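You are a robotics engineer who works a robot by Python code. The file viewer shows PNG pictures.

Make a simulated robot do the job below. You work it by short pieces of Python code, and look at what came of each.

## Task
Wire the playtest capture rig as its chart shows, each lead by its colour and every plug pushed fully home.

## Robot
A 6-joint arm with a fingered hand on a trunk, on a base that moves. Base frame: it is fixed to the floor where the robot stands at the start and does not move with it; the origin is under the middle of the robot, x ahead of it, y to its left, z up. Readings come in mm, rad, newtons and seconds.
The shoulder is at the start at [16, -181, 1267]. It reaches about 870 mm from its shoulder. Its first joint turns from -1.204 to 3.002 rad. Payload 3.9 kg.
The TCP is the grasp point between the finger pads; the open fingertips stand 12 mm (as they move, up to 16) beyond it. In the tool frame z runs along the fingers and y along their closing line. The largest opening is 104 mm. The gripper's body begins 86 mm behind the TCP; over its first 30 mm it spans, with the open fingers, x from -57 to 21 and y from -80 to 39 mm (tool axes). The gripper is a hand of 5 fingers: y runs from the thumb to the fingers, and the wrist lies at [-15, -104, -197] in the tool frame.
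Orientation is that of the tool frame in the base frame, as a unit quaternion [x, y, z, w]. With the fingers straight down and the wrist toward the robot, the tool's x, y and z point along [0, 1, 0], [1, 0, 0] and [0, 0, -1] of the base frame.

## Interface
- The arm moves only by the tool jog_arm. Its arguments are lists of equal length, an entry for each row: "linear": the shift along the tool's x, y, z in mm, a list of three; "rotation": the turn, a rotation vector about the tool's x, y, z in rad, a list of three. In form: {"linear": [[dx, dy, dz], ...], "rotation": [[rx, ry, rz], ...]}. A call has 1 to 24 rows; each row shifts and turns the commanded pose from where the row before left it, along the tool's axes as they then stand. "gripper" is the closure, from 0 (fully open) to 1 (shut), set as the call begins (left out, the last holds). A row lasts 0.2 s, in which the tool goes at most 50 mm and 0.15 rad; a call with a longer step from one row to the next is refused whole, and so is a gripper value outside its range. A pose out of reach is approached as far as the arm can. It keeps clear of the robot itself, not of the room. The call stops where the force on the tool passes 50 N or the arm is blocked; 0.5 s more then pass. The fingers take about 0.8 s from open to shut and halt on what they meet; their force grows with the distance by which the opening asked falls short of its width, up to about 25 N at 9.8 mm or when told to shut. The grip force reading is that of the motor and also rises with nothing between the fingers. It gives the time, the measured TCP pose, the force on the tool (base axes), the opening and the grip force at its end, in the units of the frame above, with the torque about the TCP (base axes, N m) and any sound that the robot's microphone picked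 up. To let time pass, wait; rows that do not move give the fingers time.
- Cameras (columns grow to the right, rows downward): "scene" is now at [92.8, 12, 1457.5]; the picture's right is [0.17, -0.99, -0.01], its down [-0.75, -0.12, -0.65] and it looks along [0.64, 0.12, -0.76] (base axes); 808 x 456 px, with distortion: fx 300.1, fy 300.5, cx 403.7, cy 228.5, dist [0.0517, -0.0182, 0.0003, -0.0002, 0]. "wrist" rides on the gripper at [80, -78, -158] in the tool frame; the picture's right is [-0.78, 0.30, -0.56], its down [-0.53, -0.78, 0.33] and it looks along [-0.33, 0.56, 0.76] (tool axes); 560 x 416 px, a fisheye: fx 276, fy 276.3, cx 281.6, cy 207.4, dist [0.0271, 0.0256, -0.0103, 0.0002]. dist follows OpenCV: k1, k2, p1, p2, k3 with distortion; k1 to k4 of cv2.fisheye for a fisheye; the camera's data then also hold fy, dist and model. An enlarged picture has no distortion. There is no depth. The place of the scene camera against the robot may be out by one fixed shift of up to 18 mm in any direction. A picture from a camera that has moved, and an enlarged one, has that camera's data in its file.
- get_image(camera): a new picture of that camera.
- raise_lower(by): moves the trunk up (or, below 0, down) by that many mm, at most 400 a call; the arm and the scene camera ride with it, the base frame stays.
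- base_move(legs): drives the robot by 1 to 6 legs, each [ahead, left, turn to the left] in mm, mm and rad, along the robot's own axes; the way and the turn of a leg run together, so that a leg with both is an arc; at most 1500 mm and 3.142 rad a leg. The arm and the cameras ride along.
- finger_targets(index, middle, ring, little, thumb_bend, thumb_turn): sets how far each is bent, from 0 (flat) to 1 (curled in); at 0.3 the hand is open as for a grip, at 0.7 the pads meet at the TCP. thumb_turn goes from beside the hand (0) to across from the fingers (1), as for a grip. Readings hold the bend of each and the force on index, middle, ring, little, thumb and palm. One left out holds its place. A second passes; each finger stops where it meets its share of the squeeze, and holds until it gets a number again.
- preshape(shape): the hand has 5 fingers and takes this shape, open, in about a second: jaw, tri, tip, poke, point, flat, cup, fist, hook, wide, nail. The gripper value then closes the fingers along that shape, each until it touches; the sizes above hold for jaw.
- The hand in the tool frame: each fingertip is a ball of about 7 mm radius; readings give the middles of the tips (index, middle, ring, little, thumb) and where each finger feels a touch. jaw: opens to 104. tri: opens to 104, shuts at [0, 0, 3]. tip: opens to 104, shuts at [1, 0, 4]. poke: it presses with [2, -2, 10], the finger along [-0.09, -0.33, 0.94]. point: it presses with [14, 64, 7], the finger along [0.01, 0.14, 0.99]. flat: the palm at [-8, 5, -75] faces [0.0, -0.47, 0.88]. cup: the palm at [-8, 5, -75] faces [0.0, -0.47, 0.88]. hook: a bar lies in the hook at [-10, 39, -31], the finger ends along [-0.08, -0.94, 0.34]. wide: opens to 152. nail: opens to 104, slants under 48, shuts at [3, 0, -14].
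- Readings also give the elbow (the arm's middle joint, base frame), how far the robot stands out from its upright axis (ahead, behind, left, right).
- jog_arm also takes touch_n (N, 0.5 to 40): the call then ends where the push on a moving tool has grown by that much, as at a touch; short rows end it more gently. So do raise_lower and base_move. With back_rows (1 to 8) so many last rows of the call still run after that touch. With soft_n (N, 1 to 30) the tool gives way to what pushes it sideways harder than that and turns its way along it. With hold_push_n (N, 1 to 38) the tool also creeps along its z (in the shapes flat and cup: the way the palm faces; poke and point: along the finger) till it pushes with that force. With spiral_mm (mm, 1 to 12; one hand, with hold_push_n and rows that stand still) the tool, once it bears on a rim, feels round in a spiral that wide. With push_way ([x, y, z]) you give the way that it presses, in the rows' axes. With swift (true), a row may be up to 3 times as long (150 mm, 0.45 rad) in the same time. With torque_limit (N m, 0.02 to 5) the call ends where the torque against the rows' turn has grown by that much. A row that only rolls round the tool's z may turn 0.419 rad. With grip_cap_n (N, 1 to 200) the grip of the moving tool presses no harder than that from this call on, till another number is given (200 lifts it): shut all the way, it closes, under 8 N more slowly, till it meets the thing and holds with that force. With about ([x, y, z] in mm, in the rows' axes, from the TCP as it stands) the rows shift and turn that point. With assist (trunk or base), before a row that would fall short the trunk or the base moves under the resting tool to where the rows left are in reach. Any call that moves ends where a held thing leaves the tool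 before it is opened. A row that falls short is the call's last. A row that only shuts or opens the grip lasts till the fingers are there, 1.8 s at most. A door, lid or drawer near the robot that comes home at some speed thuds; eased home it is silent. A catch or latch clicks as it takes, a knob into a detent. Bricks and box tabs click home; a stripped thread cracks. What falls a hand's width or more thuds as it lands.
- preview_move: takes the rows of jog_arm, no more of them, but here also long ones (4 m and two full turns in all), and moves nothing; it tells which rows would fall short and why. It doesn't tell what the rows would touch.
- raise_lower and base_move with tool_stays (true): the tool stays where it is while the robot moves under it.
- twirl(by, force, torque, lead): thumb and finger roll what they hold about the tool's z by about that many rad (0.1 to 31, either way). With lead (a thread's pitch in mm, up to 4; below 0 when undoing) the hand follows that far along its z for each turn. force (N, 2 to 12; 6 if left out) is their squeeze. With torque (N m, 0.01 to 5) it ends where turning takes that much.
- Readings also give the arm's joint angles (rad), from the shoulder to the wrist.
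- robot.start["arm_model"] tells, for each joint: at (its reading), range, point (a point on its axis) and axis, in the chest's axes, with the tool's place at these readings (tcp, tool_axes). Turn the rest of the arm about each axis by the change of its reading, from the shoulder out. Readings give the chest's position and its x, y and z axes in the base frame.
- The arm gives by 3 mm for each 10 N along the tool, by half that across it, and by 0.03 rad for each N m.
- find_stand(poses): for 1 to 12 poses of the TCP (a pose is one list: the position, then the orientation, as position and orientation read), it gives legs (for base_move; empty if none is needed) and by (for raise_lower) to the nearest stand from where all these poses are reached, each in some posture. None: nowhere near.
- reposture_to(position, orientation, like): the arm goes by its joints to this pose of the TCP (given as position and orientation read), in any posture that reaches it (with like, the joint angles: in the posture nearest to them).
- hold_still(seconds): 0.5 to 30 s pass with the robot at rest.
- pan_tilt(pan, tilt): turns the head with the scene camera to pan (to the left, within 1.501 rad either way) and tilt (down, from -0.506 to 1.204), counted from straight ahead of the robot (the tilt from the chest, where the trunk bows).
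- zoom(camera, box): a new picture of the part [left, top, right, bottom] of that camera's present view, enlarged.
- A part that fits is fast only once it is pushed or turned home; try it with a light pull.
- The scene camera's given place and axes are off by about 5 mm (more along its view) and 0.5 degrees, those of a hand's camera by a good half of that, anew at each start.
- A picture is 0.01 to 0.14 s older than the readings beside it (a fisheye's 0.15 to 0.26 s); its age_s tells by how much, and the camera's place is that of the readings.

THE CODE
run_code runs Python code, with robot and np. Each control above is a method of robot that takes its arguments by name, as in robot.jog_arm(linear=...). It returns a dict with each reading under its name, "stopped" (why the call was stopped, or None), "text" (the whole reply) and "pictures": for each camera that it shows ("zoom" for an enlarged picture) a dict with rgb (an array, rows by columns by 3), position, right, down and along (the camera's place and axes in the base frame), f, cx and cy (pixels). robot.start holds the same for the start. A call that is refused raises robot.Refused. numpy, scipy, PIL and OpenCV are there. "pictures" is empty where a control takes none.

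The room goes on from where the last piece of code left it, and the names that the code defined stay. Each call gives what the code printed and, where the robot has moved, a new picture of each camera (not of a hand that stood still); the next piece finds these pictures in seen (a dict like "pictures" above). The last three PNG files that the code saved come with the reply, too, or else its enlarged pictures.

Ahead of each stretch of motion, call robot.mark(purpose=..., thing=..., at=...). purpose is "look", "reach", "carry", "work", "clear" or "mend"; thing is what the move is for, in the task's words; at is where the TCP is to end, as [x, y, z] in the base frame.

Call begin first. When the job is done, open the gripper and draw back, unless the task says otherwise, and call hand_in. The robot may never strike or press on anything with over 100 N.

Request:
begin()

```text
The code runs in /workdir/runs/start0.
time_s: 0.0
position: [403.9, -181.3, 1053.3]
orientation: [0.707, 0.707, 0.001, -0.002]
wrist_force: [-0.1, -0.6, 0.6]
torque: [0.01, 0.01, 0.02]
width: 103.5
finger_force: 0.1
shape: jaw
bend: [0.3, 0.3, 0.3, 0.3, 0.3, 0.97]
finger forces: [0.0, 0.0, 0.0, 0.0, 0.0, 0.0]
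fingertips: [[6.1, 58.5, 3.4], [-11.5, 58.8, 4.4], [-28.7, 59.2, -0.2], [-43.0, 56.8, -18.4], [0.4, -59.4, 2.2]]
joint angles: [0.459, 0.501, 0.0, 2.323, -2.592, 2.018, -2.768]
elbow: [166.2, -340.7, 1018.3]
trunk travel left (down, up): [-370.0, 87.0]
robot x, y, heading: [1.4, 0.9, -0.0]
stands out: [480.0, 284.0, 284.0, 415.0]
chest position: [-23.3, -3.7, 1267.4]
chest axes: [[0.9998, 0.0001, -0.0221], [0.0, 1.0, 0.0026], [0.0221, -0.0026, 0.9998]]
head pan, tilt: [0.171, 0.836]
at 0 s; pictures: scene, wrist
```

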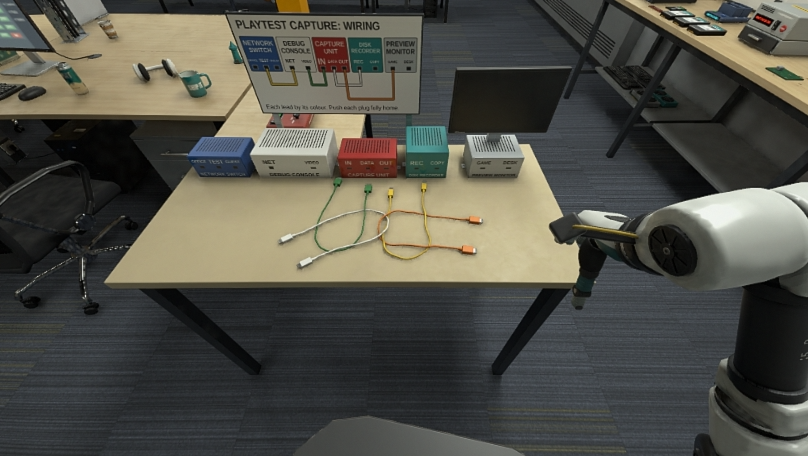

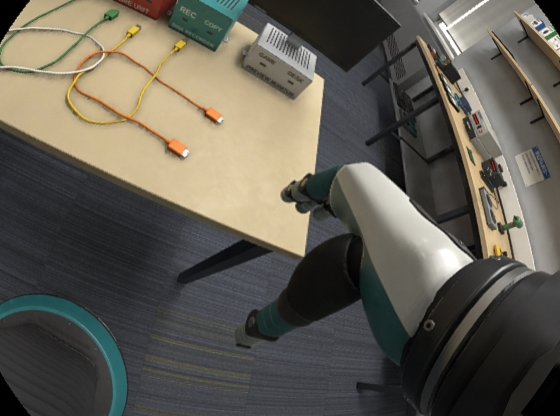

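```python
from PIL import Image
import json
print({k:(v if k not in('pictures',) else None) for k,v in robot.start.items() if k!='text'})
z1=robot.zoom(camera='scene',box=[215,0,435,124])
z2=robot.zoom(camera='scene',box=[180,110,370,200])
z3=robot.zoom(camera='scene',box=[340,110,530,200])
for i,z in enumerate([z1,z2,z3]):
    p=z['pictures']['zoom']
    print({k:v for k,v in p.items() if k!='rgb'}, p['rgb'].shape)
    Image.fromarray(p['rgb']).save(f'z{i}.png')
```

```text
{'stopped': None, 'time_s': 0.0, 'position': [403.9, -181.3, 1053.3], 'orientation': [0.707, 0.707, 0.001, -0.002], 'wrist_force': [-0.1, -0.6, 0.6], 'torque': [0.01, 0.01, 0.02], 'width': 103.5, 'finger_force': 0.1, 'shape': 'jaw', 'bend': [0.3, 0.3, 0.3, 0.3, 0.3, 0.97], 'finger forces': [0.0, 0.0, 0.0, 0.0, 0.0, 0.0], 'fingertips': [[6.1, 58.5, 3.4], [-11.5, 58.8, 4.4], [-28.7, 59.2, -0.2], [-43.0, 56.8, -18.4], [0.4, -59.4, 2.2]], 'joint angles': [0.459, 0.501, 0.0, 2.323, -2.592, 2.018, -2.768], 'elbow': [166.2, -340.7, 1018.3], 'trunk travel left (down, up)': [-370.0, 87.0], 'robot x, y, heading': [1.4, 0.9, -0.0], 'stands out': [480.0, 284.0, 284.0, 415.0], 'chest position': [-23.3, -3.7, 1267.4], 'chest axes': [[0.9998, 0.0001, -0.0221], [0.0, 1.0, 0.0026], [0.0221, -0.0026, 0.9998]], 'head pan, tilt': [0.171, 0.836], 'pictures': None, 'arm_model': {'at': [0.45955, 0.50143, 0.0, 2.32234, -2.59094, 2.01812, -2.76862], 'range': [[-1.15192, 2.96706], [-0.40143, 2.56563], [0.0, 0.0], [0.03491, 2.51327], [-2.86234, 2.86234], [-2.00713, 2.00713], [-3.00197, 3.00197]], 'point': [[39.1, -108.3, 1.3], [39.1, -178.0, 1.5], [77.8, -225.9, -76.3], [194.8, -337.7, -244.8], [259.2, -316.2, -169.4], [321.6, -190.6, -6.2], [355.8, -190.6, -49.3]], 'axis': [[-0.0001, -1.0, 0.0026], [-0.8959, -0.0011, -0.4442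], [0.0, 0.0, 0.0], [-0.2136, -0.8757, 0.433], [0.3886, 0.3305, 0.8601], [-0.287, 0.9305, -0.2278], [0.6213, -0.0003, -0.7836]], 'slides': [False, False, False, False, False, False, False], 'tcp': [430.8, -175.8, -200.9], 'tool_axes': [[-0.0016, 1.0, -0.0016], [0.9997, 0.0016, 0.0246], [0.0246, -0.0016, -0.9997]]}}
{'position': array([  92.8,   12. , 1457.5]), 'right': array([ 0.1696, -0.9855, -0.0063]), 'down': array([-0.7455, -0.1241, -0.6549]), 'along': array([ 0.6446,  0.1158, -0.7557]), 'f': 1123.6, 'cx': 691.5, 'cy': 836.7, 'age_s': 0.097} (455, 808, 3)
{'position': array([  92.8,   12. , 1457.5]), 'right': array([ 0.1696, -0.9855, -0.0063]), 'down': array([-0.7455, -0.1241, -0.6549]), 'along': array([ 0.6446,  0.1158, -0.7557]), 'f': 1309.3, 'cx': 953.9, 'cy': 544.5, 'age_s': 0.097} (455, 808, 3)
{'position': array([  92.8,   12. , 1457.5]), 'right': array([ 0.1696, -0.9855, -0.0063]), 'down': array([-0.7455, -0.1241, -0.6549]), 'along': array([ 0.6446,  0.1158, -0.7557]), 'f': 1284.8, 'cx': 271.8, 'cy': 539.4, 'age_s': 0.097} (455, 808, 3)
at 0 s; pictures: z0.png, z1.png, z2.png
```

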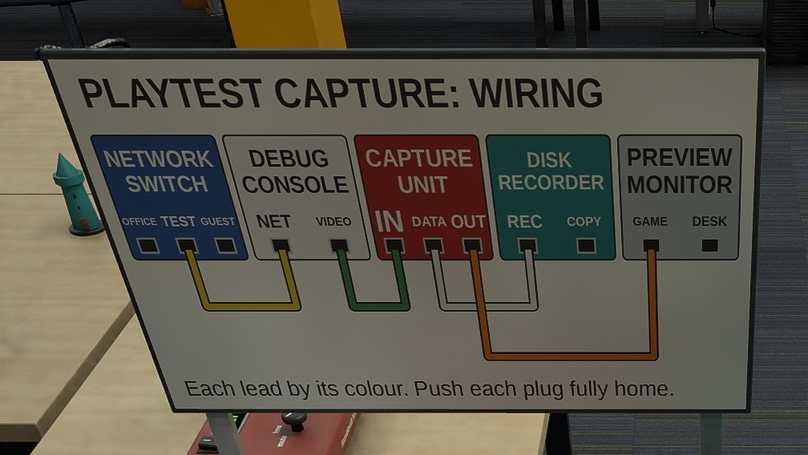

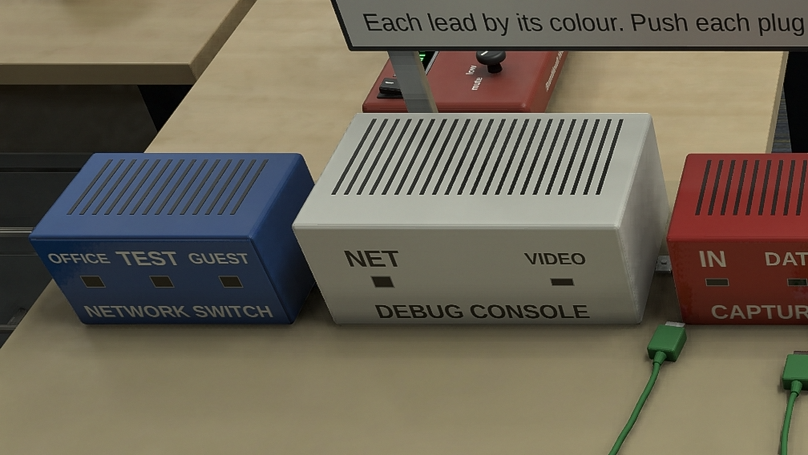

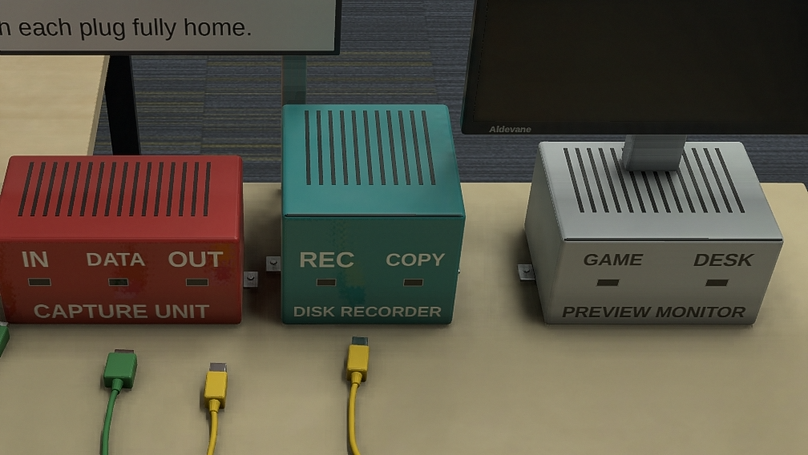

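```python
Z={}
def zoom(name,box,cam='scene'):
    z=robot.zoom(camera=cam,box=box)
    p=z['pictures']['zoom']; Z[name]=p
    Image.fromarray(p['rgb']).save(f'{name}.png')
    return p
zoom('a',[265,165,495,280])
zoom('b',[320,170,440,210])
zoom('c',[265,220,355,275])
```

```text
at 0 s; pictures: a.png, b.png, c.png
```

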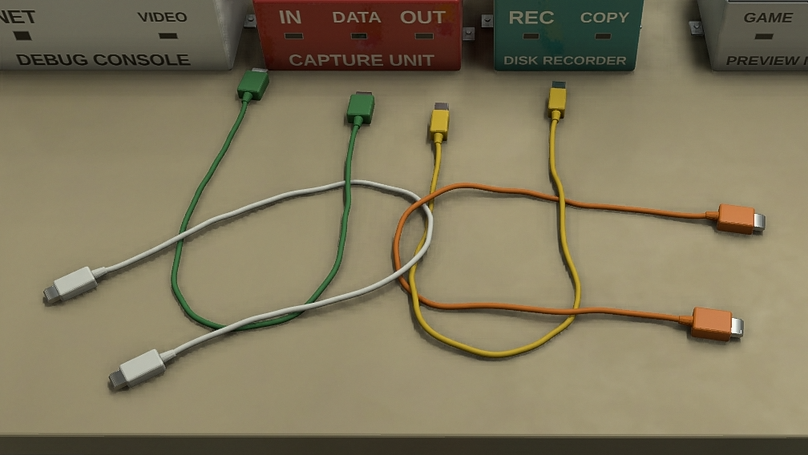

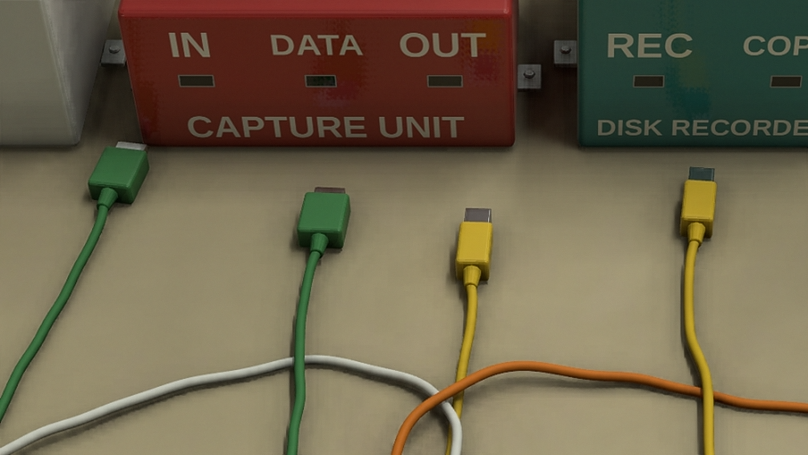

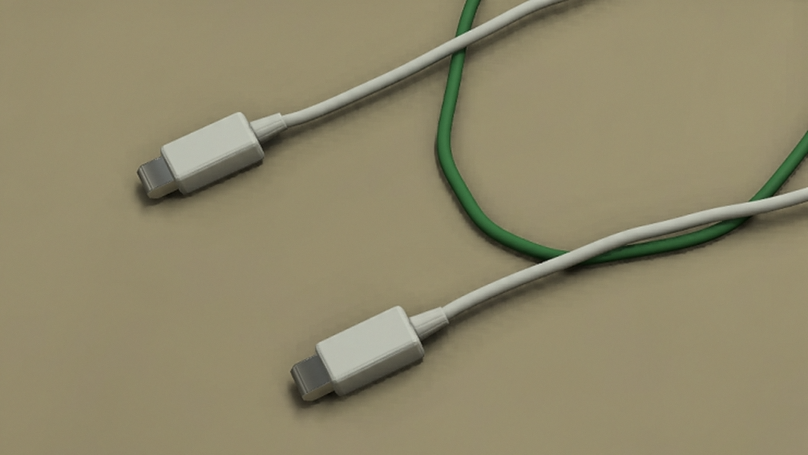

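```python
p=zoom('w1',[60,0,260,170],'wrist');print({k:v for k,v in p.items() if k!='rgb'}, p['rgb'].shape)
p=zoom('w2',[220,10,340,110],'wrist');print({k:v for k,v in p.items() if k!='rgb'}, p['rgb'].shape)
p=zoom('d',[440,200,510,265]);print({k:v for k,v in p.items() if k!='rgb'}, p['rgb'].shape)
print({k:v for k,v in robot.start['pictures']['wrist'].items() if k!='rgb'})
print({k:v for k,v in robot.start['pictures']['scene'].items() if k!='rgb'})
```

```text
{'position': array([ 325.7,  -99.7, 1211.4]), 'right': array([ 0.2975, -0.778 ,  0.5534]), 'down': array([-0.7763, -0.5345, -0.3341]), 'along': array([ 0.5557, -0.3302, -0.7629]), 'f': 469.5, 'cx': 596.9, 'cy': 590.9, 'age_s': 0.181} (560, 560, 3)
{'position': array([ 325.7,  -99.7, 1211.4]), 'right': array([ 0.2975, -0.778 ,  0.5534]), 'down': array([-0.7763, -0.5345, -0.3341]), 'along': array([ 0.5557, -0.3302, -0.7629]), 'f': 1069.9, 'cx': 287.6, 'cy': 935.8, 'age_s': 0.181} (560, 560, 3)
{'position': array([  92.8,   12. , 1457.5]), 'right': array([ 0.1696, -0.9855, -0.0063]), 'down': array([-0.7455, -0.1241, -0.6549]), 'along': array([ 0.6446,  0.1158, -0.7557]), 'f': 2109.4, 'cx': -95.1, 'cy': 199.6, 'age_s': 0.097} (455, 808, 3)
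{'position': array([ 325.7,  -99.7, 1211.4]), 'right': array([ 0.2975, -0.778 ,  0.5534]), 'down': array([-0.7763, -0.5345, -0.3341]), 'along': array([ 0.5557, -0.3302, -0.7629]), 'f': 276.0, 'cx': 281.6, 'cy': 207.4, 'fy': 276.3, 'dist': array([ 0.0271,  0.0256, -0.0103,  0.0002]), 'model': 'fisheye', 'age_s': 0.181}
{'position': array([  92.8,   12. , 1457.5]), 'right': array([ 0.1696, -0.9855, -0.0063]), 'down': array([-0.7455, -0.1241, -0.6549]), 'along': array([ 0.6446,  0.1158, -0.7557]), 'f': 300.1, 'cx': 403.7, 'cy': 228.5, 'fy': 300.5, 'dist': array([ 0.0517, -0.0182,  0.0003, -0.0002,  0.    ]), 'model': 'radial', 'age_s': 0.097}
at 0 s; pictures: w1.png, w2.png, d.png
```

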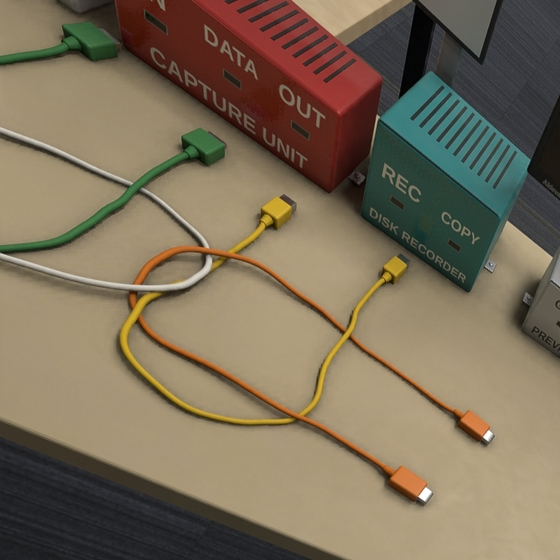

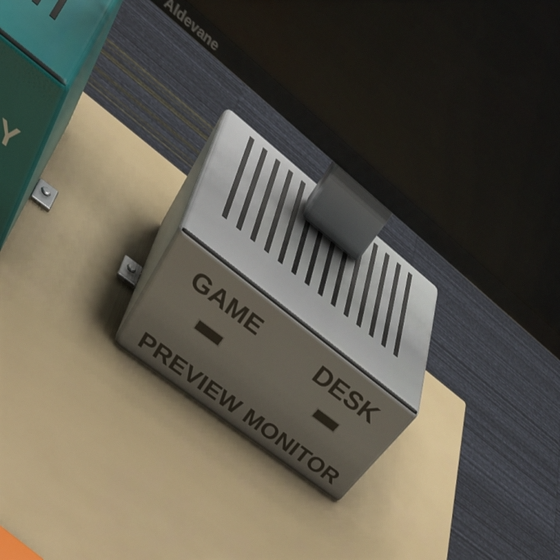

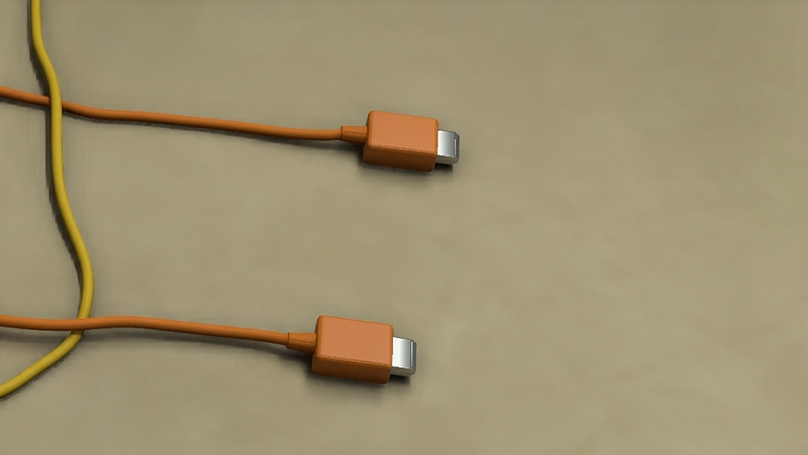

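```python
import cv2
from scipy.spatial.transform import Rotation as Rot
np.set_printoptions(precision=3,suppress=True,linewidth=160)
def ray(p,u,v):
    if p.get('model')=='fisheye':
        K=np.array([[p['f'],0,p['cx']],[0,p['fy'],p['cy']],[0,0,1]])
        x,y=cv2.fisheye.undistortPoints(np.array([[[u,v]]],float),K,np.array(p['dist'],float))[0,0]
    elif p.get('model')=='radial':
        K=np.array([[p['f'],0,p['cx']],[0,p['fy'],p['cy']],[0,0,1]])
        x,y=cv2.undistortPoints(np.array([[[u,v]]],float),K,np.array(p['dist'],float))[0,0]
    else:
        x=(u-p['cx'])/p['f'];y=(v-p['cy'])/p['f']
    d=x*np.array(p['right'])+y*np.array(p['down'])+np.array(p['along'])
    return np.array(p['position'],float),d/np.linalg.norm(d)
def proj(p,P):
    q=np.array(P,float)-p['position']
    c=np.array([q@p['right'],q@p['down'],q@p['along']])
    if p.get('model')=='fisheye':
        K=np.array([[p['f'],0,p['cx']],[0,p['fy'],p['cy']],[0,0,1]])
        return cv2.fisheye.projectPoints(c.reshape(1,1,3),np.zeros(3),np.zeros(3),K,np.array(p['dist'],float))[0][0,0]
    if p.get('model')=='radial':
        K=np.array([[p['f'],0,p['cx']],[0,p['fy'],p['cy']],[0,0,1]])
        return cv2.projectPoints(c.reshape(1,1,3),np.zeros(3),np.zeros(3),K,np.array(p['dist'],float))[0][0,0]
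    return np.array([p['cx']+p['f']*c[0]/c[2],p['cy']+p['f']*c[1]/c[2]])
def tri(*rays):
    A=np.zeros((3,3));b=np.zeros(3)
    for o,d in rays:
        M=np.eye(3)-np.outer(d,d);A+=M;b+=M@o
    P=np.linalg.solve(A,b)
    return P,[np.linalg.norm(np.cross(P-o,d)) for o,d in rays]
def onz(p,u,v,z):
    o,d=ray(p,u,v);return o+d*(z-o[2])/d[2]
Z['z1']=z2['pictures']['zoom'];Z['z2']=z3['pictures']['zoom']
pairs={'IN':(('z2',39,282),('w1',156,22)),'DATA':(('z2',119,282),('w1',233,78)),'OUT':(('z2',197,282),('w1',300,129)),
'REC':(('z2',326,283),('w1',398,203)),'COPY':(('z2',413,283),('w1',455,246)),'GAME':(('z2',608,283),('w2',209,333)),'DESK':(('z2',716,283),('w2',326,420)),
'o1':(('d',402,135),('w1',474,421)),'o2':(('d',354,340),('w1',408,480)),
'y1':(('b',476,241),('w1',276,208)),'y2':(('b',700,200),('w1',396,265)),'g2':(('b',324,212),('w1',204,141)),
'monBL':(('z2',545,323),('w2',117,341)),'monBR':(('z2',754,323),('w2',337,499)),'screw':(('z2',526,269),('w2',130,268))}
for k,(a,b) in pairs.items():
    print(k,*tri(ray(Z[a[0]],a[1],a[2]),ray(Z[b[0]],b[1],b[2])))
```

```text
IN [808.19  312.943 868.181] [np.float64(3.9522270376786395), np.float64(3.952227037678842)]
DATA [812.486 253.331 872.717] [np.float64(3.6859830088059637), np.float64(3.685983008805743)]
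OUT [817.224 196.54  875.641] [np.float64(4.182290436733776), np.float64(4.182290436733999)]
REC [826.659 104.275 879.019] [np.float64(4.334832969725885), np.float64(4.334832969726046)]
COPY [830.979  43.029 882.926] [np.float64(4.839620095330432), np.float64(4.839620095330324)]
GAME [830.598 -88.472 898.387] [np.float64(6.6674221872659905), np.float64(6.667422187265855)]
DESK [ 839.044 -159.089  900.822] [np.float64(7.7215456838832806), np.float64(7.7215456838833925)]
o1 [627.262 -73.171 899.62 ] [np.float64(0.6626978919414813), np.float64(0.6626978919414509)]
o2 [547.912 -60.92  882.984] [np.float64(1.8733597404877456), np.float64(1.873359740487787)]
y1 [741.305 167.177 849.98 ] [np.float64(3.7118053620247067), np.float64(3.71180536202483)]
y2 [775.335  72.583 858.576] [np.float64(3.2641272377228834), np.float64(3.2641272377230863)]
g2 [757.809 240.981 842.842] [np.float64(3.052685628478485), np.float64(3.052685628478636)]
monBL [830.192 -53.007 859.97 ] [np.float64(5.057535016428955), np.float64(5.05753501642902)]
monBR [ 818.431 -186.595  885.405] [np.float64(8.496021687271702), np.float64(8.496021687271554)]
screw [890.842 -36.063 858.1  ] [np.float64(6.8415229060924325), np.float64(6.8415229060924405)]
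at 0 s; pictures: none, as the robot has not moved
```

```python
zoom('h1',[535,195,655,315])
zoom('h2',[225,150,385,360],'wrist')
st=robot.start
R0=Rot.from_quat(st['orientation']).as_matrix();T0=np.array(st['position'])
from PIL import ImageDraw
def draw(p,pts,name,r=4,lines=()):
    im=Image.fromarray(p['rgb']).copy();d=ImageDraw.Draw(im)
    for P in pts:
        u,v=proj(p,P);d.ellipse([u-r,v-r,u+r,v+r],outline=(255,0,255))
    for a,b in lines:
        d.line([tuple(proj(p,a)),tuple(proj(p,b))],fill=(0,255,255))
    im.save(name+'.png')
tips=[T0+R0@np.array(t) for t in st['fingertips']]
draw(Z['h1'],tips+[T0+R0@np.array([80,-78,-158])],'h1')
draw(Z['h2'],tips,'h2')
print([proj(Z['h1'],t) for t in tips]);print([proj(Z['h2'],t) for t in tips])
```

```text
[array([232.962, 159.557]), array([272.373, 165.492]), array([316.068, 163.356]), array([368.774, 145.42 ]), array([291.263, 391.553])]
[array([242.279, 108.968]), array([278.672, 136.911]), array([322.777, 157.6  ]), array([387.939, 168.411]), array([131.765, 480.151])]
at 0 s; pictures: h1.png, h2.png
```

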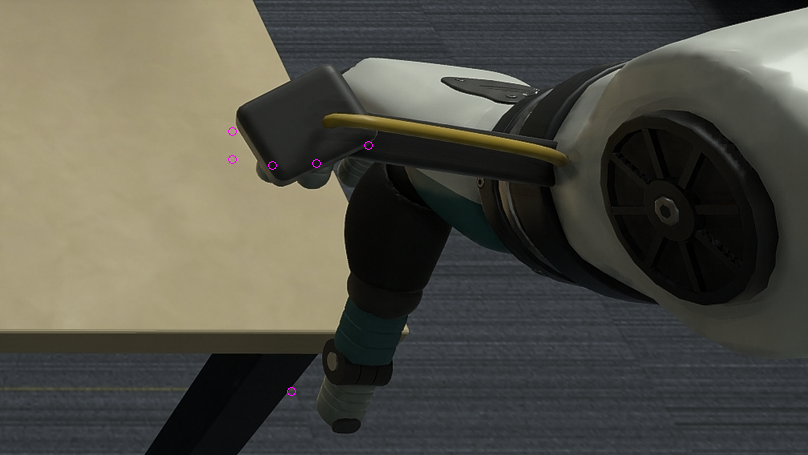

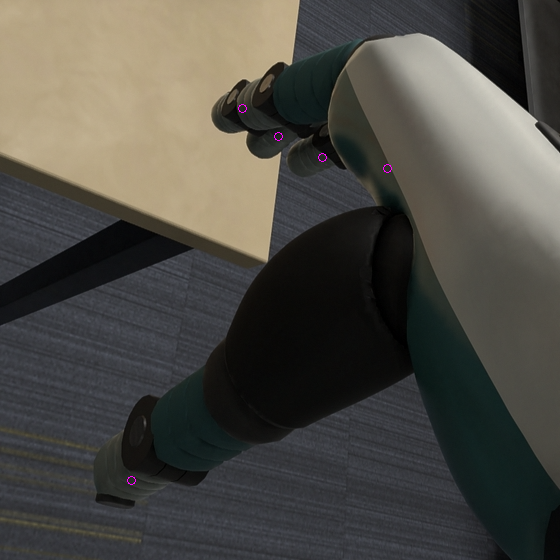

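```python
from scipy.optimize import least_squares
def camR(p):
    M=np.array([p['right'],p['down'],p['along']],float).T
    U,_,V=np.linalg.svd(M);return U@V
CAL={'scene':np.zeros(9),'wrist':np.zeros(6)}
def corr(p,cam,cal=None,head=0.):
    c=(cal or CAL)[cam];Rc=camR(p)
    pos=np.array(p['position'],float)+Rc@c[:3]
    if cam=='scene': pos=pos+Rot.from_rotvec([0,0,p.get('head',0.)]).apply(c[6:9])
    Rn=Rc@Rot.from_rotvec(c[3:6]).as_matrix()
    q=dict(p);q.update(position=pos,right=Rn[:,0],down=Rn[:,1],along=Rn[:,2]);return q
Z['S0']=robot.start['pictures']['scene'];Z['W0']=robot.start['pictures']['wrist']
for k in Z: Z[k]['cam']='wrist' if k in('w1','w2','h2','W0') else 'scene'
obs={k:list(v) for k,v in pairs.items()}
obs['NET']=[('z1',383,282)];obs['VIDEO']=[('z1',562,282)];obs['TEST']=[('z1',162,282)];obs['OFFICE']=[('z1',93,282)];obs['GUEST']=[('z1',231,282)]
obs['corner']=[('h1',409,329),('h2',268,257)]
known=[(tips[4],'h1',345,405),(tips[1],'h1',314,172),(tips[0],'h1',273,167),(tips[0],'h2',229,114),(tips[1],'h2',265,141),(tips[2],'h2',305,160),(tips[4],'h2',118,472)]
names=list(obs)
socks=['OFFICE','TEST','GUEST','NET','VIDEO','IN','DATA','OUT','REC','COPY','GAME','DESK']
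def res(x):
    cal={'scene':x[:9],'wrist':x[9:15]};zt,zs,ang,dd=x[15:19];P=dict(zip(names,x[19:].reshape(-1,3)))
    C={k:corr(Z[k],Z[k]['cam'],cal) for k in Z}
    r=[x[:3]/np.array([4,4,6]),x[3:6]/0.007,x[6:9]/10,x[9:12]/3,x[12:15]/0.005]
    for n in names:
        for k,u,v in obs[n]: r.append((proj(C[k],P[n])-[u,v])/(3 if n in('o1','o2','y1','y2','g2','monBL','monBR','corner') else 1.2))
    for Q,k,u,v in known: r.append((proj(C[k],Q)-[u,v])/4)
    nn=np.array([np.cos(ang),np.sin(ang),0])
    for s in socks: r.append([(P[s][2]-zs)/0.5,(P[s]@nn-dd)/0.5])
    for s in ['monBL','monBR','corner']: r.append([(P[s][2]-zt)/2])
    r.append([(P['o1'][2]-P['o2'][2])/1,(P['y1'][2]-P['y2'][2])/1,(P['o1'][2]-P['g2'][2])/2,(P['y1'][2]-P['g2'][2])/3])
    return np.concatenate([np.ravel(a) for a in r])
x0=np.concatenate([np.zeros(15),[830,870,0.17,850],np.ravel([onz(Z[obs[n][0][0]],*obs[n][0][1:],860) for n in names])])
s=least_squares(res,x0,x_scale='jac');x=s.x
print(s.cost,x[:9],x[9:15],x[15:19])
cov=np.linalg.inv(s.jac.T@s.jac);print(np.sqrt(np.diag(cov))[:19])
CAL={'scene':x[:9].copy(),'wrist':x[9:15].copy()}
PT=dict(zip(names,x[19:].reshape(-1,3)))
for n in names: print(n,PT[n])
print(res(x)[15:])
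```

```text
8.676535172662577 [-1.916 -0.164  2.767  0.002  0.001 -0.003  3.686 12.817 -5.063] [ 3.727 -0.807 -4.195 -0.     0.003  0.001] [805.866 851.724   0.165 877.02 ]
[ 3.766  3.738  5.442  0.004  0.004  0.004  5.513  5.164  6.594  0.973  1.155  1.772  0.004  0.004  0.004 12.758  8.842  0.007 13.276]
IN [833.343 334.318 851.681]
DATA [843.233 275.556 851.893]
OUT [852.837 217.845 851.826]
REC [868.75  121.952 851.617]
COPY [879.465  57.717 851.603]
GAME [903.362 -85.387 851.678]
DESK [ 916.716 -165.031  851.767]
o1 [705.229 -69.342 821.493]
o2 [596.512 -53.873 821.484]
y1 [777.111 188.411 821.617]
y2 [823.312  90.429 821.616]
g2 [785.601 262.199 821.42 ]
monBL [906.813 -45.861 805.88 ]
monBR [ 933.001 -204.488  806.003]
screw [962.516 -27.201 811.911]
NET [792.879 577.019 851.737]
VIDEO [814.64  446.704 851.76 ]
TEST [765.95  738.285 851.71 ]
OFFICE [757.528 788.72  851.701]
GUEST [774.365 687.891 851.718]
corner [ 560.606 -362.008  805.714]
[ 0.004  0.213  0.251 -0.34  -0.442  0.023 -0.023  0.678 -0.342  0.158  0.176  0.325  0.44  -0.332 -0.44  -0.265  0.57  -0.253 -0.536 -0.511  0.163 -0.192
 -0.107 -0.049  0.552 -0.236 -0.587  0.057 -0.115 -0.197 -0.035  0.614  0.046  0.049 -0.032 -0.17  -0.123  0.264  0.466 -0.341  0.029 -0.09  -0.168  0.144
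  0.096  0.068 -0.014 -0.217  0.095 -0.244 -0.164  0.117 -0.514 -0.133  0.3    0.328 -0.519  0.835  0.679 -0.319 -0.     0.058 -0.     0.157  0.    -0.065
  0.    -0.103  0.    -0.026 -0.123 -0.503 -0.065  0.646 -0.947  0.053  0.163  0.254  0.346 -0.038  0.106 -0.544  0.124 -0.46   0.98  -0.143 -0.122  0.698
 -0.047 -0.036 -0.029 -0.023 -0.012 -0.009  0.026  0.02   0.072  0.055 -0.086 -0.041  0.337  0.129  0.204  0.078 -0.215 -0.092 -0.243 -0.097 -0.092 -0.057
  0.085  0.072  0.007  0.069 -0.076  0.008  0.     0.036  0.066]
at 0 s; pictures: none, as the robot has not moved
```

```python
ANG=0.165;ZT=806.
def frame():
    return np.array([np.cos(ANG),np.sin(ANG),0]),np.array([-np.sin(ANG),np.cos(ANG),0])
U,V=frame();UP=np.array([0,0,1.])
def tb(P): P=np.array(P);return np.array([P@U,P@V,P[2]])
def bs(u,v,z): return u*U+v*V+z*UP
def C(p):
    if isinstance(p,str): p=Z[p]
    return corr(p,p['cam'])
def projN(p,P):
    q=P-p['position'];c=np.stack([q@p['right'],q@p['down'],q@p['along']],-1)
    if p.get('model') in('fisheye','radial'):
        K=np.array([[p['f'],0,p['cx']],[0,p['fy'],p['cy']],[0,0,1]])
        fn=cv2.fisheye.projectPoints if p['model']=='fisheye' else cv2.projectPoints
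        return fn(c.reshape(-1,1,3),np.zeros(3),np.zeros(3),K,np.array(p['dist'],float))[0].reshape(P.shape[:-1]+(2,))
    return np.stack([p['cx']+p['f']*c[...,0]/c[...,2],p['cy']+p['f']*c[...,1]/c[...,2]],-1)
def topview(p,ur,vr,z,s,name,grid=50):
    p=C(p)
    us=np.arange(ur[1],ur[0],-1/s);vs=np.arange(vr[1],vr[0],-1/s)
    P=us[:,None,None]*U+vs[None,:,None]*V+z*UP
    m=projN(p,P).astype(np.float32)
    im=cv2.remap(p['rgb'],m[...,0],m[...,1],cv2.INTER_CUBIC)
    I=Image.fromarray(im);d=ImageDraw.Draw(I)
    if grid:
        for u in np.arange(np.ceil(ur[0]/grid)*grid,ur[1],grid):
            y=(ur[1]-u)*s;d.line([0,y,8,y],fill=(255,0,255));d.text((10,y-5),str(int(u)),fill=(0,0,0))
        for v in np.arange(np.ceil(vr[0]/grid)*grid,vr[1],grid):
            xx=(vr[1]-v)*s;d.line([xx,0,xx,8],fill=(255,0,255));d.text((xx-8,10),str(int(v)),fill=(255,255,0))
    if name: I.save(name+'.png')
    return im
def zoom(name,box,cam='scene',save=True):
    z=robot.zoom(camera=cam,box=[int(round(b)) for b in box])
    p=z['pictures']['zoom'];p['cam']=cam;p['head']=HEAD; Z[name]=p
    if save: Image.fromarray(p['rgb']).save(f'{name}.png')
    return p
HEAD=0.
topview('a',(480,900),(-260,380),ZT+8,1.6,'top')
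zoom('x1',[360,200,410,250]);zoom('x2',[75,35,125,115],'wrist')
for n in names: print(n,tb(PT[n]))
```

```text
IN [876.937 192.899 851.681]
DATA [877.042 133.311 851.893]
OUT [877.035  74.806 851.826]
REC [876.982 -22.399 851.617]
COPY [877.001 -87.521 851.603]
GAME [ 877.068 -232.606  851.678]
DESK [ 877.159 -313.362  851.767]
o1 [ 684.261 -184.236  821.493]
o2 [ 579.561 -151.12   821.484]
y1 [797.503  58.21  821.617]
y2 [826.983 -46.03  821.616]
g2 [817.998 129.601 821.42 ]
monBL [ 886.964 -194.184  805.88 ]
monBR [ 886.742 -354.959  806.003]
screw [ 944.976 -184.927  811.911]
NET [876.887 438.95  851.737]
VIDEO [876.948 306.831 851.76 ]
TEST [876.812 602.449 851.71 ]
OFFICE [876.789 653.582 851.701]
GUEST [876.836 551.357 851.718]
corner [ 493.531 -449.173  805.714]
at 0 s; pictures: top.png, x1.png, x2.png
```

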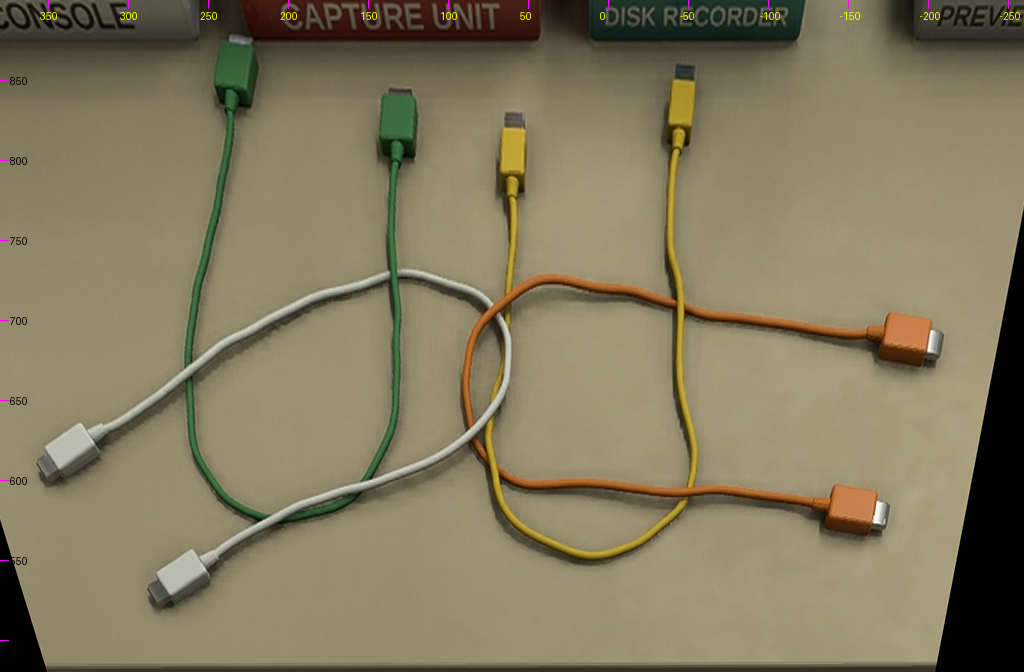

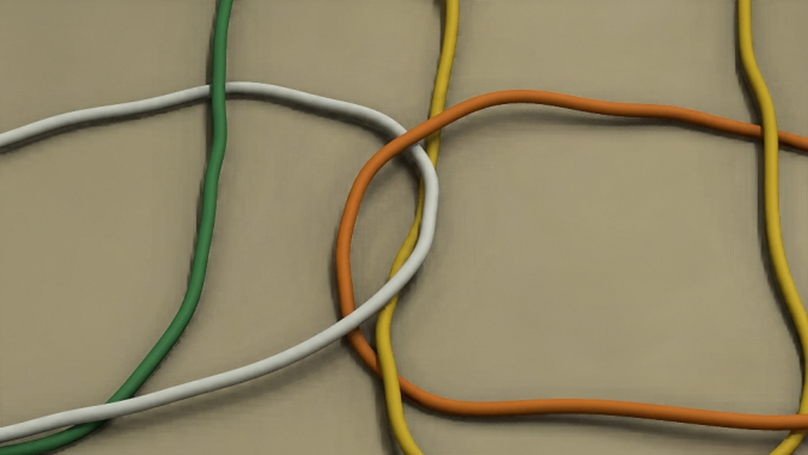

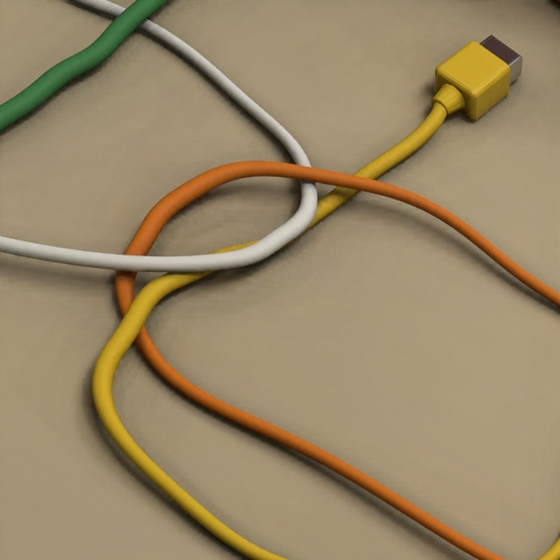

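```python
AM=robot.start['arm_model']
AT=np.array(AM['at']);RNG=np.array(AM['range']);PTS=np.array(AM['point']);AX=np.array(AM['axis'])
TCP0=np.array(AM['tcp']);TA0=np.array(AM['tool_axes']).T
JI=[0,1,3,4,5,6]
def fk(q):
    R=np.eye(3);t=np.zeros(3);pts=[];axs=[]
    for i in range(7):
        pts.append(R@PTS[i]+t);axs.append(R@AX[i])
        if i==2: continue
        Ri=Rot.from_rotvec(AX[i]/np.linalg.norm(AX[i])*(q[i]-AT[i])).as_matrix()
        t=R@(PTS[i]-Ri@PTS[i])+t;R=R@Ri
    return R@TCP0+t,R@TA0,np.array(pts),np.array(axs)
def ik(P,R,q0,it=60):
    q=np.array(q0,float).copy()
    for _ in range(it):
        p,r,pts,axs=fk(q)
        e=np.concatenate([(P-p)/300,Rot.from_matrix(R@r.T).as_rotvec()])
        if np.linalg.norm(e)<1e-4: break
        J=np.array([np.concatenate([np.cross(axs[i],p-pts[i])/300,axs[i]]) for i in JI]).T
        dq=J.T@np.linalg.solve(J@J.T+1e-3*np.eye(6),e)
        dq*=min(1,0.5/np.abs(dq).max())
        q[JI]+=dq;q=np.clip(q,RNG[:,0],RNG[:,1])
    return q,np.linalg.norm(e)
def margin(q): return min(min(q[i]-RNG[i,0],RNG[i,1]-q[i]) for i in JI)
def Rtool(yaw,tilt,sgn=1):
    # yaw: nose direction in table frame (0=+u, + to left); sgn=+1: tool +x toward the nose
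    n=np.cos(yaw)*U+np.sin(yaw)*V
    z=np.sin(tilt)*n-np.cos(tilt)*UP
    x=sgn*(np.cos(tilt)*n+np.sin(tilt)*UP)
    return np.array([x,np.cross(z,x),z]).T
print(np.linalg.norm(PTS[3]-PTS[1]),np.linalg.norm(PTS[5]-PTS[3]),TA0.T@(PTS[5]-TCP0),TA0.T@AX[6])
def chest(ub,vb,hd,dz=0):
    Rb=Rot.from_rotvec([0,0,ANG+hd]).as_matrix()
    return bs(ub,vb,0)+Rb@np.array([-24.7,-4.6,1267.4+dz]),Rb@np.array(st['chest axes']).T
rng=np.random.default_rng(0)
def allik(P,R,ch,n=25):
    c,Rc=ch;out=[]
    for i in range(n):
        q0=rng.uniform(RNG[:,0],RNG[:,1])
        q,e=ik(Rc.T@(P-c),Rc.T@R,q0,40)
        if e<2e-3 and not any(np.abs(q-o).max()<0.1 for o in out): out.append(q)
    return out
ch=chest(190,100,0,-50)
for nm,P,yaw in [('OUT',(857,75,852),0),('GAME',(857,-233,852),0),('o2',(582,-152,815),-1.65),('o1',(687,-187,815),-1.65),('w2',(540,268,815),2.05),('y2',(830,-46,815),0)]:
  for sgn in (1,-1):
    for q in allik(bs(*P),Rtool(yaw,0.4,sgn),ch):
        print(nm,sgn,q,round(margin(q),2),tb(ch[0]+ch[1]@fk(q)[2][3]).round())
```

```text
332.2804086912137 307.64689174441537 [ -14.937 -104.401 -197.304] [-0.     0.602  0.799]
OUT -1 [ 0.973 -0.01   0.     0.553 -2.448  1.198  1.283] 0.39 [ 491.  -79. 1050.]
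GAME 1 [ 0.826 -0.004  0.     0.796 -0.683 -1.28   1.802] 0.4 [ 464.  -81. 1010.]
GAME 1 [ 0.801  0.19   0.     1.063  2.668  1.419 -1.572] 0.19 [ 454. -145. 1007.]
o2 -1 [-0.061 -0.28   0.     2.06  -0.593 -1.27  -0.21 ] 0.12 [208.   9. 898.]
o1 -1 [ 0.233 -0.077  0.     1.724 -0.454 -1.287 -0.085] 0.32 [303. -57. 901.]
y2 1 [ 0.752 -0.325  0.     0.726 -0.983 -1.349  2.067] 0.08 [ 436.   23. 1004.]
y2 1 [ 0.711 -0.189  0.     1.112  2.313  1.493 -1.407] 0.21 [434. -20. 986.]
y2 -1 [ 0.797  0.036  0.     1.014  0.687 -1.439 -1.695] 0.44 [ 457.  -95. 1002.]
y2 -1 [ 0.835  0.193  0.     0.663 -2.277  1.29   1.144] 0.58 [ 461. -146. 1016.]
at 0 s; pictures: none, as the robot has not moved
```

```python
robot.mark(purpose='reach',thing='orange lead plug',at=[597,-54,815])
r=robot.preshape(shape='tip')
print(r['text'])
zoom('h1',[535,195,655,315])
zoom('h2',[205,130,405,380],'wrist')
```

```text
time_s: 0.9
position: [403.0, -181.4, 1054.0]
orientation: [0.707, 0.707, 0.002, -0.002]
wrist_force: [-0.1, -0.5, -0.1]
torque: [0.04, 0.0, 0.0]
width: 103.0
finger_force: 0.1
shape: tip
bend: [0.31, 0.9, 0.92, 0.92, 0.3, 0.97]
finger forces: [0.0, 0.1, 0.1, 0.0, 0.1, 0.0]
fingertips: [[1.8, 57.8, 3.0], [-9.3, -4.5, -41.2], [-24.0, -7.4, -49.5], [-37.2, -9.2, -55.6], [0.4, -59.4, 2.2]]
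joint angles: [0.459, 0.503, 0.0, 2.323, -2.588, 2.018, -2.766]
elbow: [164.7, -337.5, 1016.4]
trunk travel left (down, up): [-370.0, 87.0]
robot x, y, heading: [1.4, 0.9, -0.0]
stands out: [470.0, 284.0, 284.0, 415.0]
chest position: [-23.4, -3.7, 1267.4]
chest axes: [[0.9998, 0.0001, -0.022], [0.0, 1.0, 0.0026], [0.022, -0.0026, 0.9998]]
head pan, tilt: [0.171, 0.836]
at 1 s; pictures: scene, wrist, h1.png, h2.png
```

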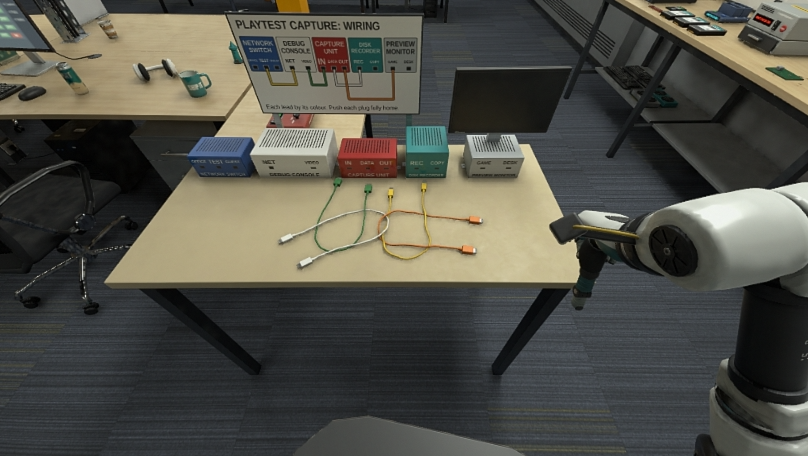

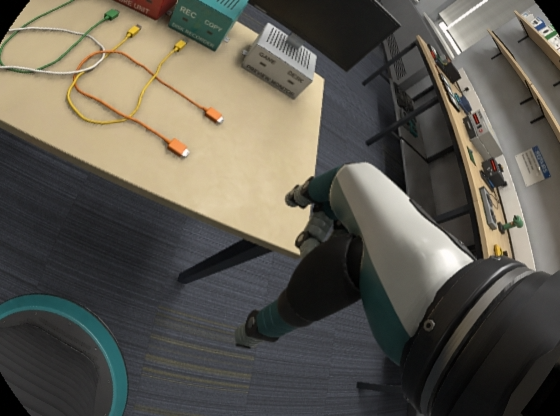

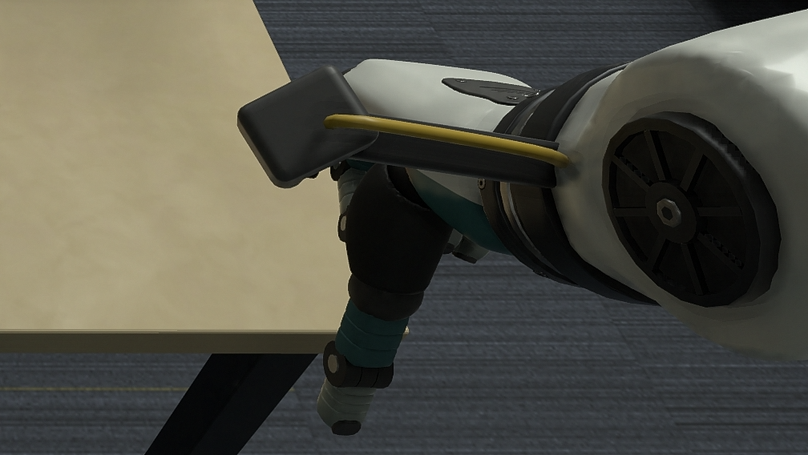

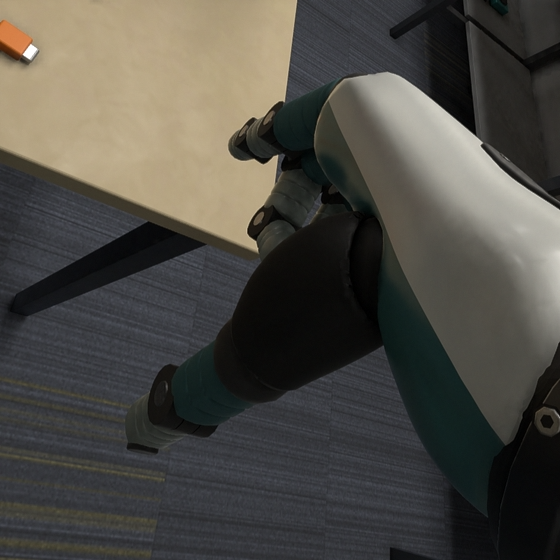

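```python
import time
t0=time.time()
def best(P,R,ch,seeds):
    c,Rc=ch;out=[]
    W=Rc.T@(P+R@np.array([-15,-104.4,-197.3])-c)
    if np.linalg.norm(W-PTS[1])>700: return out
    for q0 in seeds:
        q,e=ik(Rc.T@(P-c),Rc.T@R,q0,30)
        if e<2e-3 and not any(np.abs(q-o).max()<0.1 for o in out): out.append(q)
    return out
seeds=[[0.8,0.3,0,1,-0.5,-1.6,2.6],[0.8,0.3,0,1,2.5,1.6,-0.5],[0.8,0.3,0,1,-0.5,-1.6,-2.8],[0.8,0.3,0,1,-2.6,1.6,0]]
for hd in (0.3,0,-0.3,-0.6):
  for vb in (0,150,300):
    for dz in (80,0):
        ch=chest(200,vb,hd,dz)
        o=best(bs(687,-187,815),Rtool(-1.65,0.45,1),ch,seeds)
        for q in o: print(hd,vb,dz,q,round(margin(q),2))
print(time.time()-t0)
def pose7(P,R): return list(map(float,P))+list(map(float,Rot.from_matrix(R).as_quat()))
for ps in ([pose7(bs(687,-187,815),Rtool(-1.65,0.45,1))],[pose7(bs(857,75,852),Rtool(0,0.45,1))],[pose7(bs(687,-187,815),Rtool(-1.65,0.45,1)),pose7(bs(857,75,852),Rtool(0,0.45,1))],[pose7(bs(857,602,852),Rtool(0,0.45,1))]):
    print(robot.find_stand(poses=ps)['text'])
```

```text
1.3231160640716553
legs: [[150.0, 75.0, 0.0], [0.0, 0.0, 0.524]]
by: -200.0
legs: [[150.0, 225.0, 0.0], [0.0, 0.0, 0.262]]
by: -200.0
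legs: [[150.0, 150.0, 0.0], [0.0, 0.0, 0.524]]
by: -200.0
legs: [[75.0, 750.0, 0.0], [0.0, 0.0, 0.262]]
by: -200.0
at 1 s; pictures: scene, wrist
```

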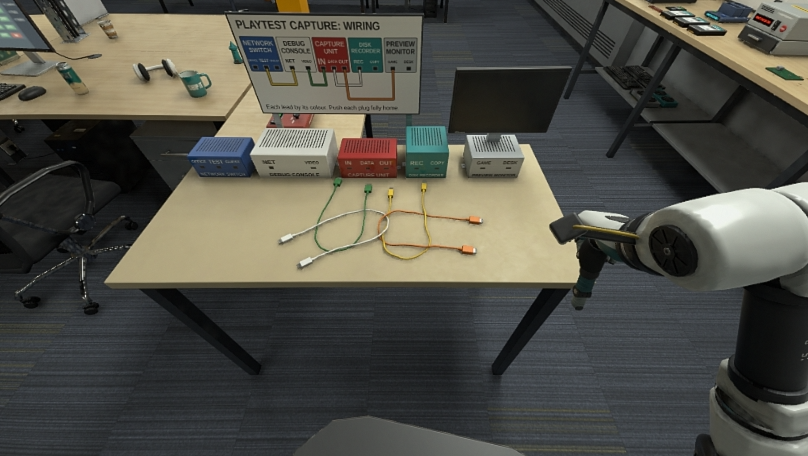

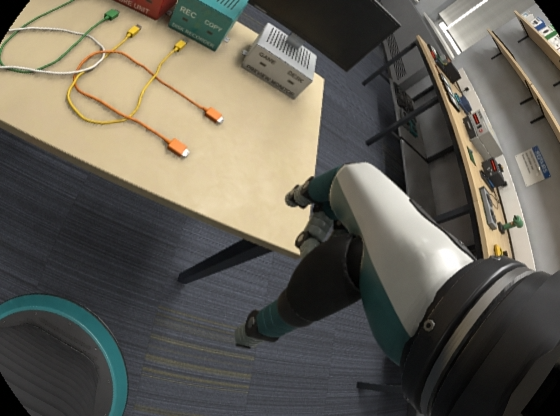

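```python
def chs(us,vs,zs,hd):
    Rb=Rot.from_rotvec([0,0,ANG+hd]).as_matrix()
    return bs(us,vs,zs)-Rb@PTS[1],Rb
seeds=[[0.8,0.3,0,1,-0.5,-1.6,2.6],[0.8,0.3,0,1,2.5,1.6,-0.5],[0.8,0.3,0,1,-0.5,-1.6,-2.8],[0.8,0.3,0,1,-2.6,1.6,0],[0.8,0.3,0,1,0.5,-1.6,0],[0.8,0.3,0,1,-2.6,1.6,-2.5]]
for hd in (0.35,0,-0.35):
  for vs in (-150,0,150):
    ch=chs(330,vs,1120,hd);print('hd',hd,'vs',vs)
    for nm,P,yaw in [('o1',(687,-187,815),-1.65),('o2',(582,-152,815),-1.65),('park',(680,5,815),0),('OUT',(857,75,852),0),('GAME',(857,-233,852),0)]:
        o=best(bs(*P),Rtool(yaw,0.45,1),ch,seeds)
        print('  ',nm,[ (q[JI].round(2).tolist()) for q in o])
```

```text
hd 0.35 vs -150
   o1 []
   o2 []
   park []
   OUT [[0.72, -0.32, 1.49, 2.02, 1.93, -1.45]]
   GAME [[0.44, 0.26, 1.72, -0.52, -1.9, 1.75]]
hd 0.35 vs 0
   o1 []
   o2 []
   park [[0.04, -0.32, 2.16, -1.1, -1.76, 1.58]]
   OUT [[0.58, -0.17, 1.49, -0.95, -1.83, 1.78]]
   GAME [[0.18, 0.83, 1.77, 0.08, -1.78, 2.01], [0.19, 1.2, 1.65, -2.69, 1.67, -1.12]]
hd 0.35 vs 150
   o1 []
   o2 []
   park [[-0.34, 1.53, 2.28, -2.47, 1.77, -0.33]]
   OUT [[0.45, 0.24, 1.71, -0.55, -1.9, 1.74]]
   GAME []
hd 0 vs -150
   o1 []
   o2 []
   park []
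   OUT []
   GAME [[0.49, -0.21, 1.66, -0.86, -1.67, 1.48], [0.48, 0.11, 1.95, 2.57, 1.91, -1.79]]
hd 0 vs 0
   o1 []
   o2 []
   park []
   OUT []
   GAME [[0.49, 0.24, 1.66, -0.41, -1.69, 1.51]]
hd 0 vs 150
   o1 []
   o2 []
   park [[-0.02, -0.05, 2.28, -0.7, -1.74, 1.4]]
   OUT [[0.49, -0.24, 1.66, -0.89, -1.66, 1.48], [0.48, 0.07, 1.95, 2.53, 1.91, -1.8]]
   GAME [[0.51, 0.61, 1.43, -0.04, -1.48, 1.54]]
hd -0.35 vs -150
   o1 []
   o2 []
   park []
   OUT []
   GAME []
hd -0.35 vs 0
   o1 []
   o2 []
   park []
   OUT []
   GAME [[0.54, -0.24, 1.61, -0.7, -1.51, 1.24], [0.53, 0.1, 1.83, 2.78, 1.71, -1.96]]
hd -0.35 vs 150
   o1 []
   o2 []
   park [[-0.04, 0.07, 2.5, 2.72, 1.82, -1.99]]
   OUT []
   GAME [[0.68, 0.14, 1.37, -0.32, -1.42, 1.26]]
at 1 s; pictures: none, as the robot has not moved
```

```python
SEEDS=[[a,b,0,1.3,c,d,e] for (a,b) in((0.6,0.2),(-0.3,1.8),(1.5,2.0)) for (c,d) in ((0,-1.3),(2,1.3),(-2,1.3),(1.2,-1.3),(-1.2,-1.3)) for e in(-1.8,1.8)]
t0=time.time()
for hd in (0.7,0.35,0):
  for us,vs,zs in ((250,-50,1120),(330,-50,1120),(330,-200,1120),(330,100,1120),(330,-50,1250)):
    ch=chs(us,vs,zs,hd);print('hd',hd,us,vs,zs)
    for nm,P,yaw in [('o1',(687,-187,815),-1.65),('o2',(582,-152,815),-1.65),('OUT',(857,75,852),0)]:
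        o=best(bs(*P),Rtool(yaw,0.45,1),ch,SEEDS)
        print('  ',nm,[ (q[JI].round(2).tolist()) for q in o])
print(time.time()-t0)
```

```text
hd 0.7 250 -50 1120
   o1 [[-1.08, 2.3, 1.3, 2.52, -1.47, -2.51], [-1.12, 2.12, 1.0, -0.76, 1.62, 0.38]]
   o2 [[-0.76, 1.9, 1.52, -1.07, 1.59, 0.82]]
   OUT [[0.82, 0.22, 1.03, -0.64, -1.82, 2.09], [0.8, 0.44, 1.28, 2.64, 1.97, -1.26]]
hd 0.7 330 -50 1120
   o1 [[-0.65, 1.92, 1.78, 2.11, -1.57, -2.08], [-0.75, 1.85, 1.4, -1.12, 1.65, 0.7]]
   o2 []
   OUT [[0.62, 0.15, 1.42, -0.72, -2.0, 2.01]]
hd 0.7 330 -200 1120
   o1 [[-1.04, 2.36, 1.43, -0.57, 1.4, 0.73]]
   o2 [[-0.95, 2.42, 1.82, -0.59, 1.16, 0.97]]
   OUT [[0.91, -0.11, 0.89, -0.86, -1.91, 2.26]]
hd 0.7 330 100 1120
   o1 []
   o2 []
   OUT [[-0.76, 2.22, 2.0, 1.22, -1.27, -2.93], [-0.8, 2.35, 1.58, -1.66, 1.12, -0.18]]
hd 0.7 330 -50 1250
   o1 []
   o2 []
   OUT [[0.48, 0.12, 1.21, -0.67, -1.75, 2.26], [0.46, 0.37, 1.46, 2.67, 1.91, -1.06]]
hd 0.35 250 -50 1120
   o1 []
   o2 [[-1.01, 2.47, 1.57, -0.74, 1.33, 0.62]]
   OUT [[0.85, -0.17, 0.99, -0.89, -1.72, 2.0], [0.82, 0.0, 1.34, 2.35, 1.88, -1.43]]
hd 0.35 330 -50 1120
   o1 [[-1.04, 2.42, 1.44, -0.77, 1.39, 0.53]]
   o2 [[-0.91, 2.34, 1.87, -0.92, 1.25, 0.85]]
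   OUT [[0.63, -0.28, 1.38, -1.03, -1.81, 1.85], [0.6, -0.09, 1.75, 2.19, 1.99, -1.59]]
hd 0.35 330 -200 1120
   o1 []
   o2 []
   OUT [[0.81, -0.38, 1.29, 2.01, 1.92, -1.32]]
hd 0.35 330 100 1120
   o1 [[-0.97, 2.09, 1.21, -1.08, 1.53, 0.3], [-0.91, 2.2, 1.6, 2.13, -1.41, -2.5]]
   o2 []
   OUT [[0.5, 0.09, 1.66, -0.71, -1.88, 1.72]]
hd 0.35 330 -50 1250
   o1 []
   o2 []
   OUT [[0.49, -0.24, 1.17, -0.98, -1.59, 2.12], [0.46, -0.07, 1.52, 2.31, 1.75, -1.3]]
hd 0 250 -50 1120
   o1 []
   o2 []
   OUT []
hd 0 330 -50 1120
   o1 []
   o2 []
   OUT []
hd 0 330 -200 1120
   o1 []
   o2 []
   OUT []
hd 0 330 100 1120
   o1 [[-1.13, 2.55, 1.24, -0.84, 1.39, 0.21]]
   o2 [[-0.93, 2.38, 1.71, -1.1, 1.31, 0.54]]
   OUT [[0.49, -0.38, 1.61, -1.02, -1.62, 1.51], [0.46, -0.13, 1.96, 2.32, 1.85, -1.86]]
hd 0 330 -50 1250
   o1 []
   o2 []
   OUT []
47.71464014053345
at 1 s; pictures: none, as the robot has not moved
```

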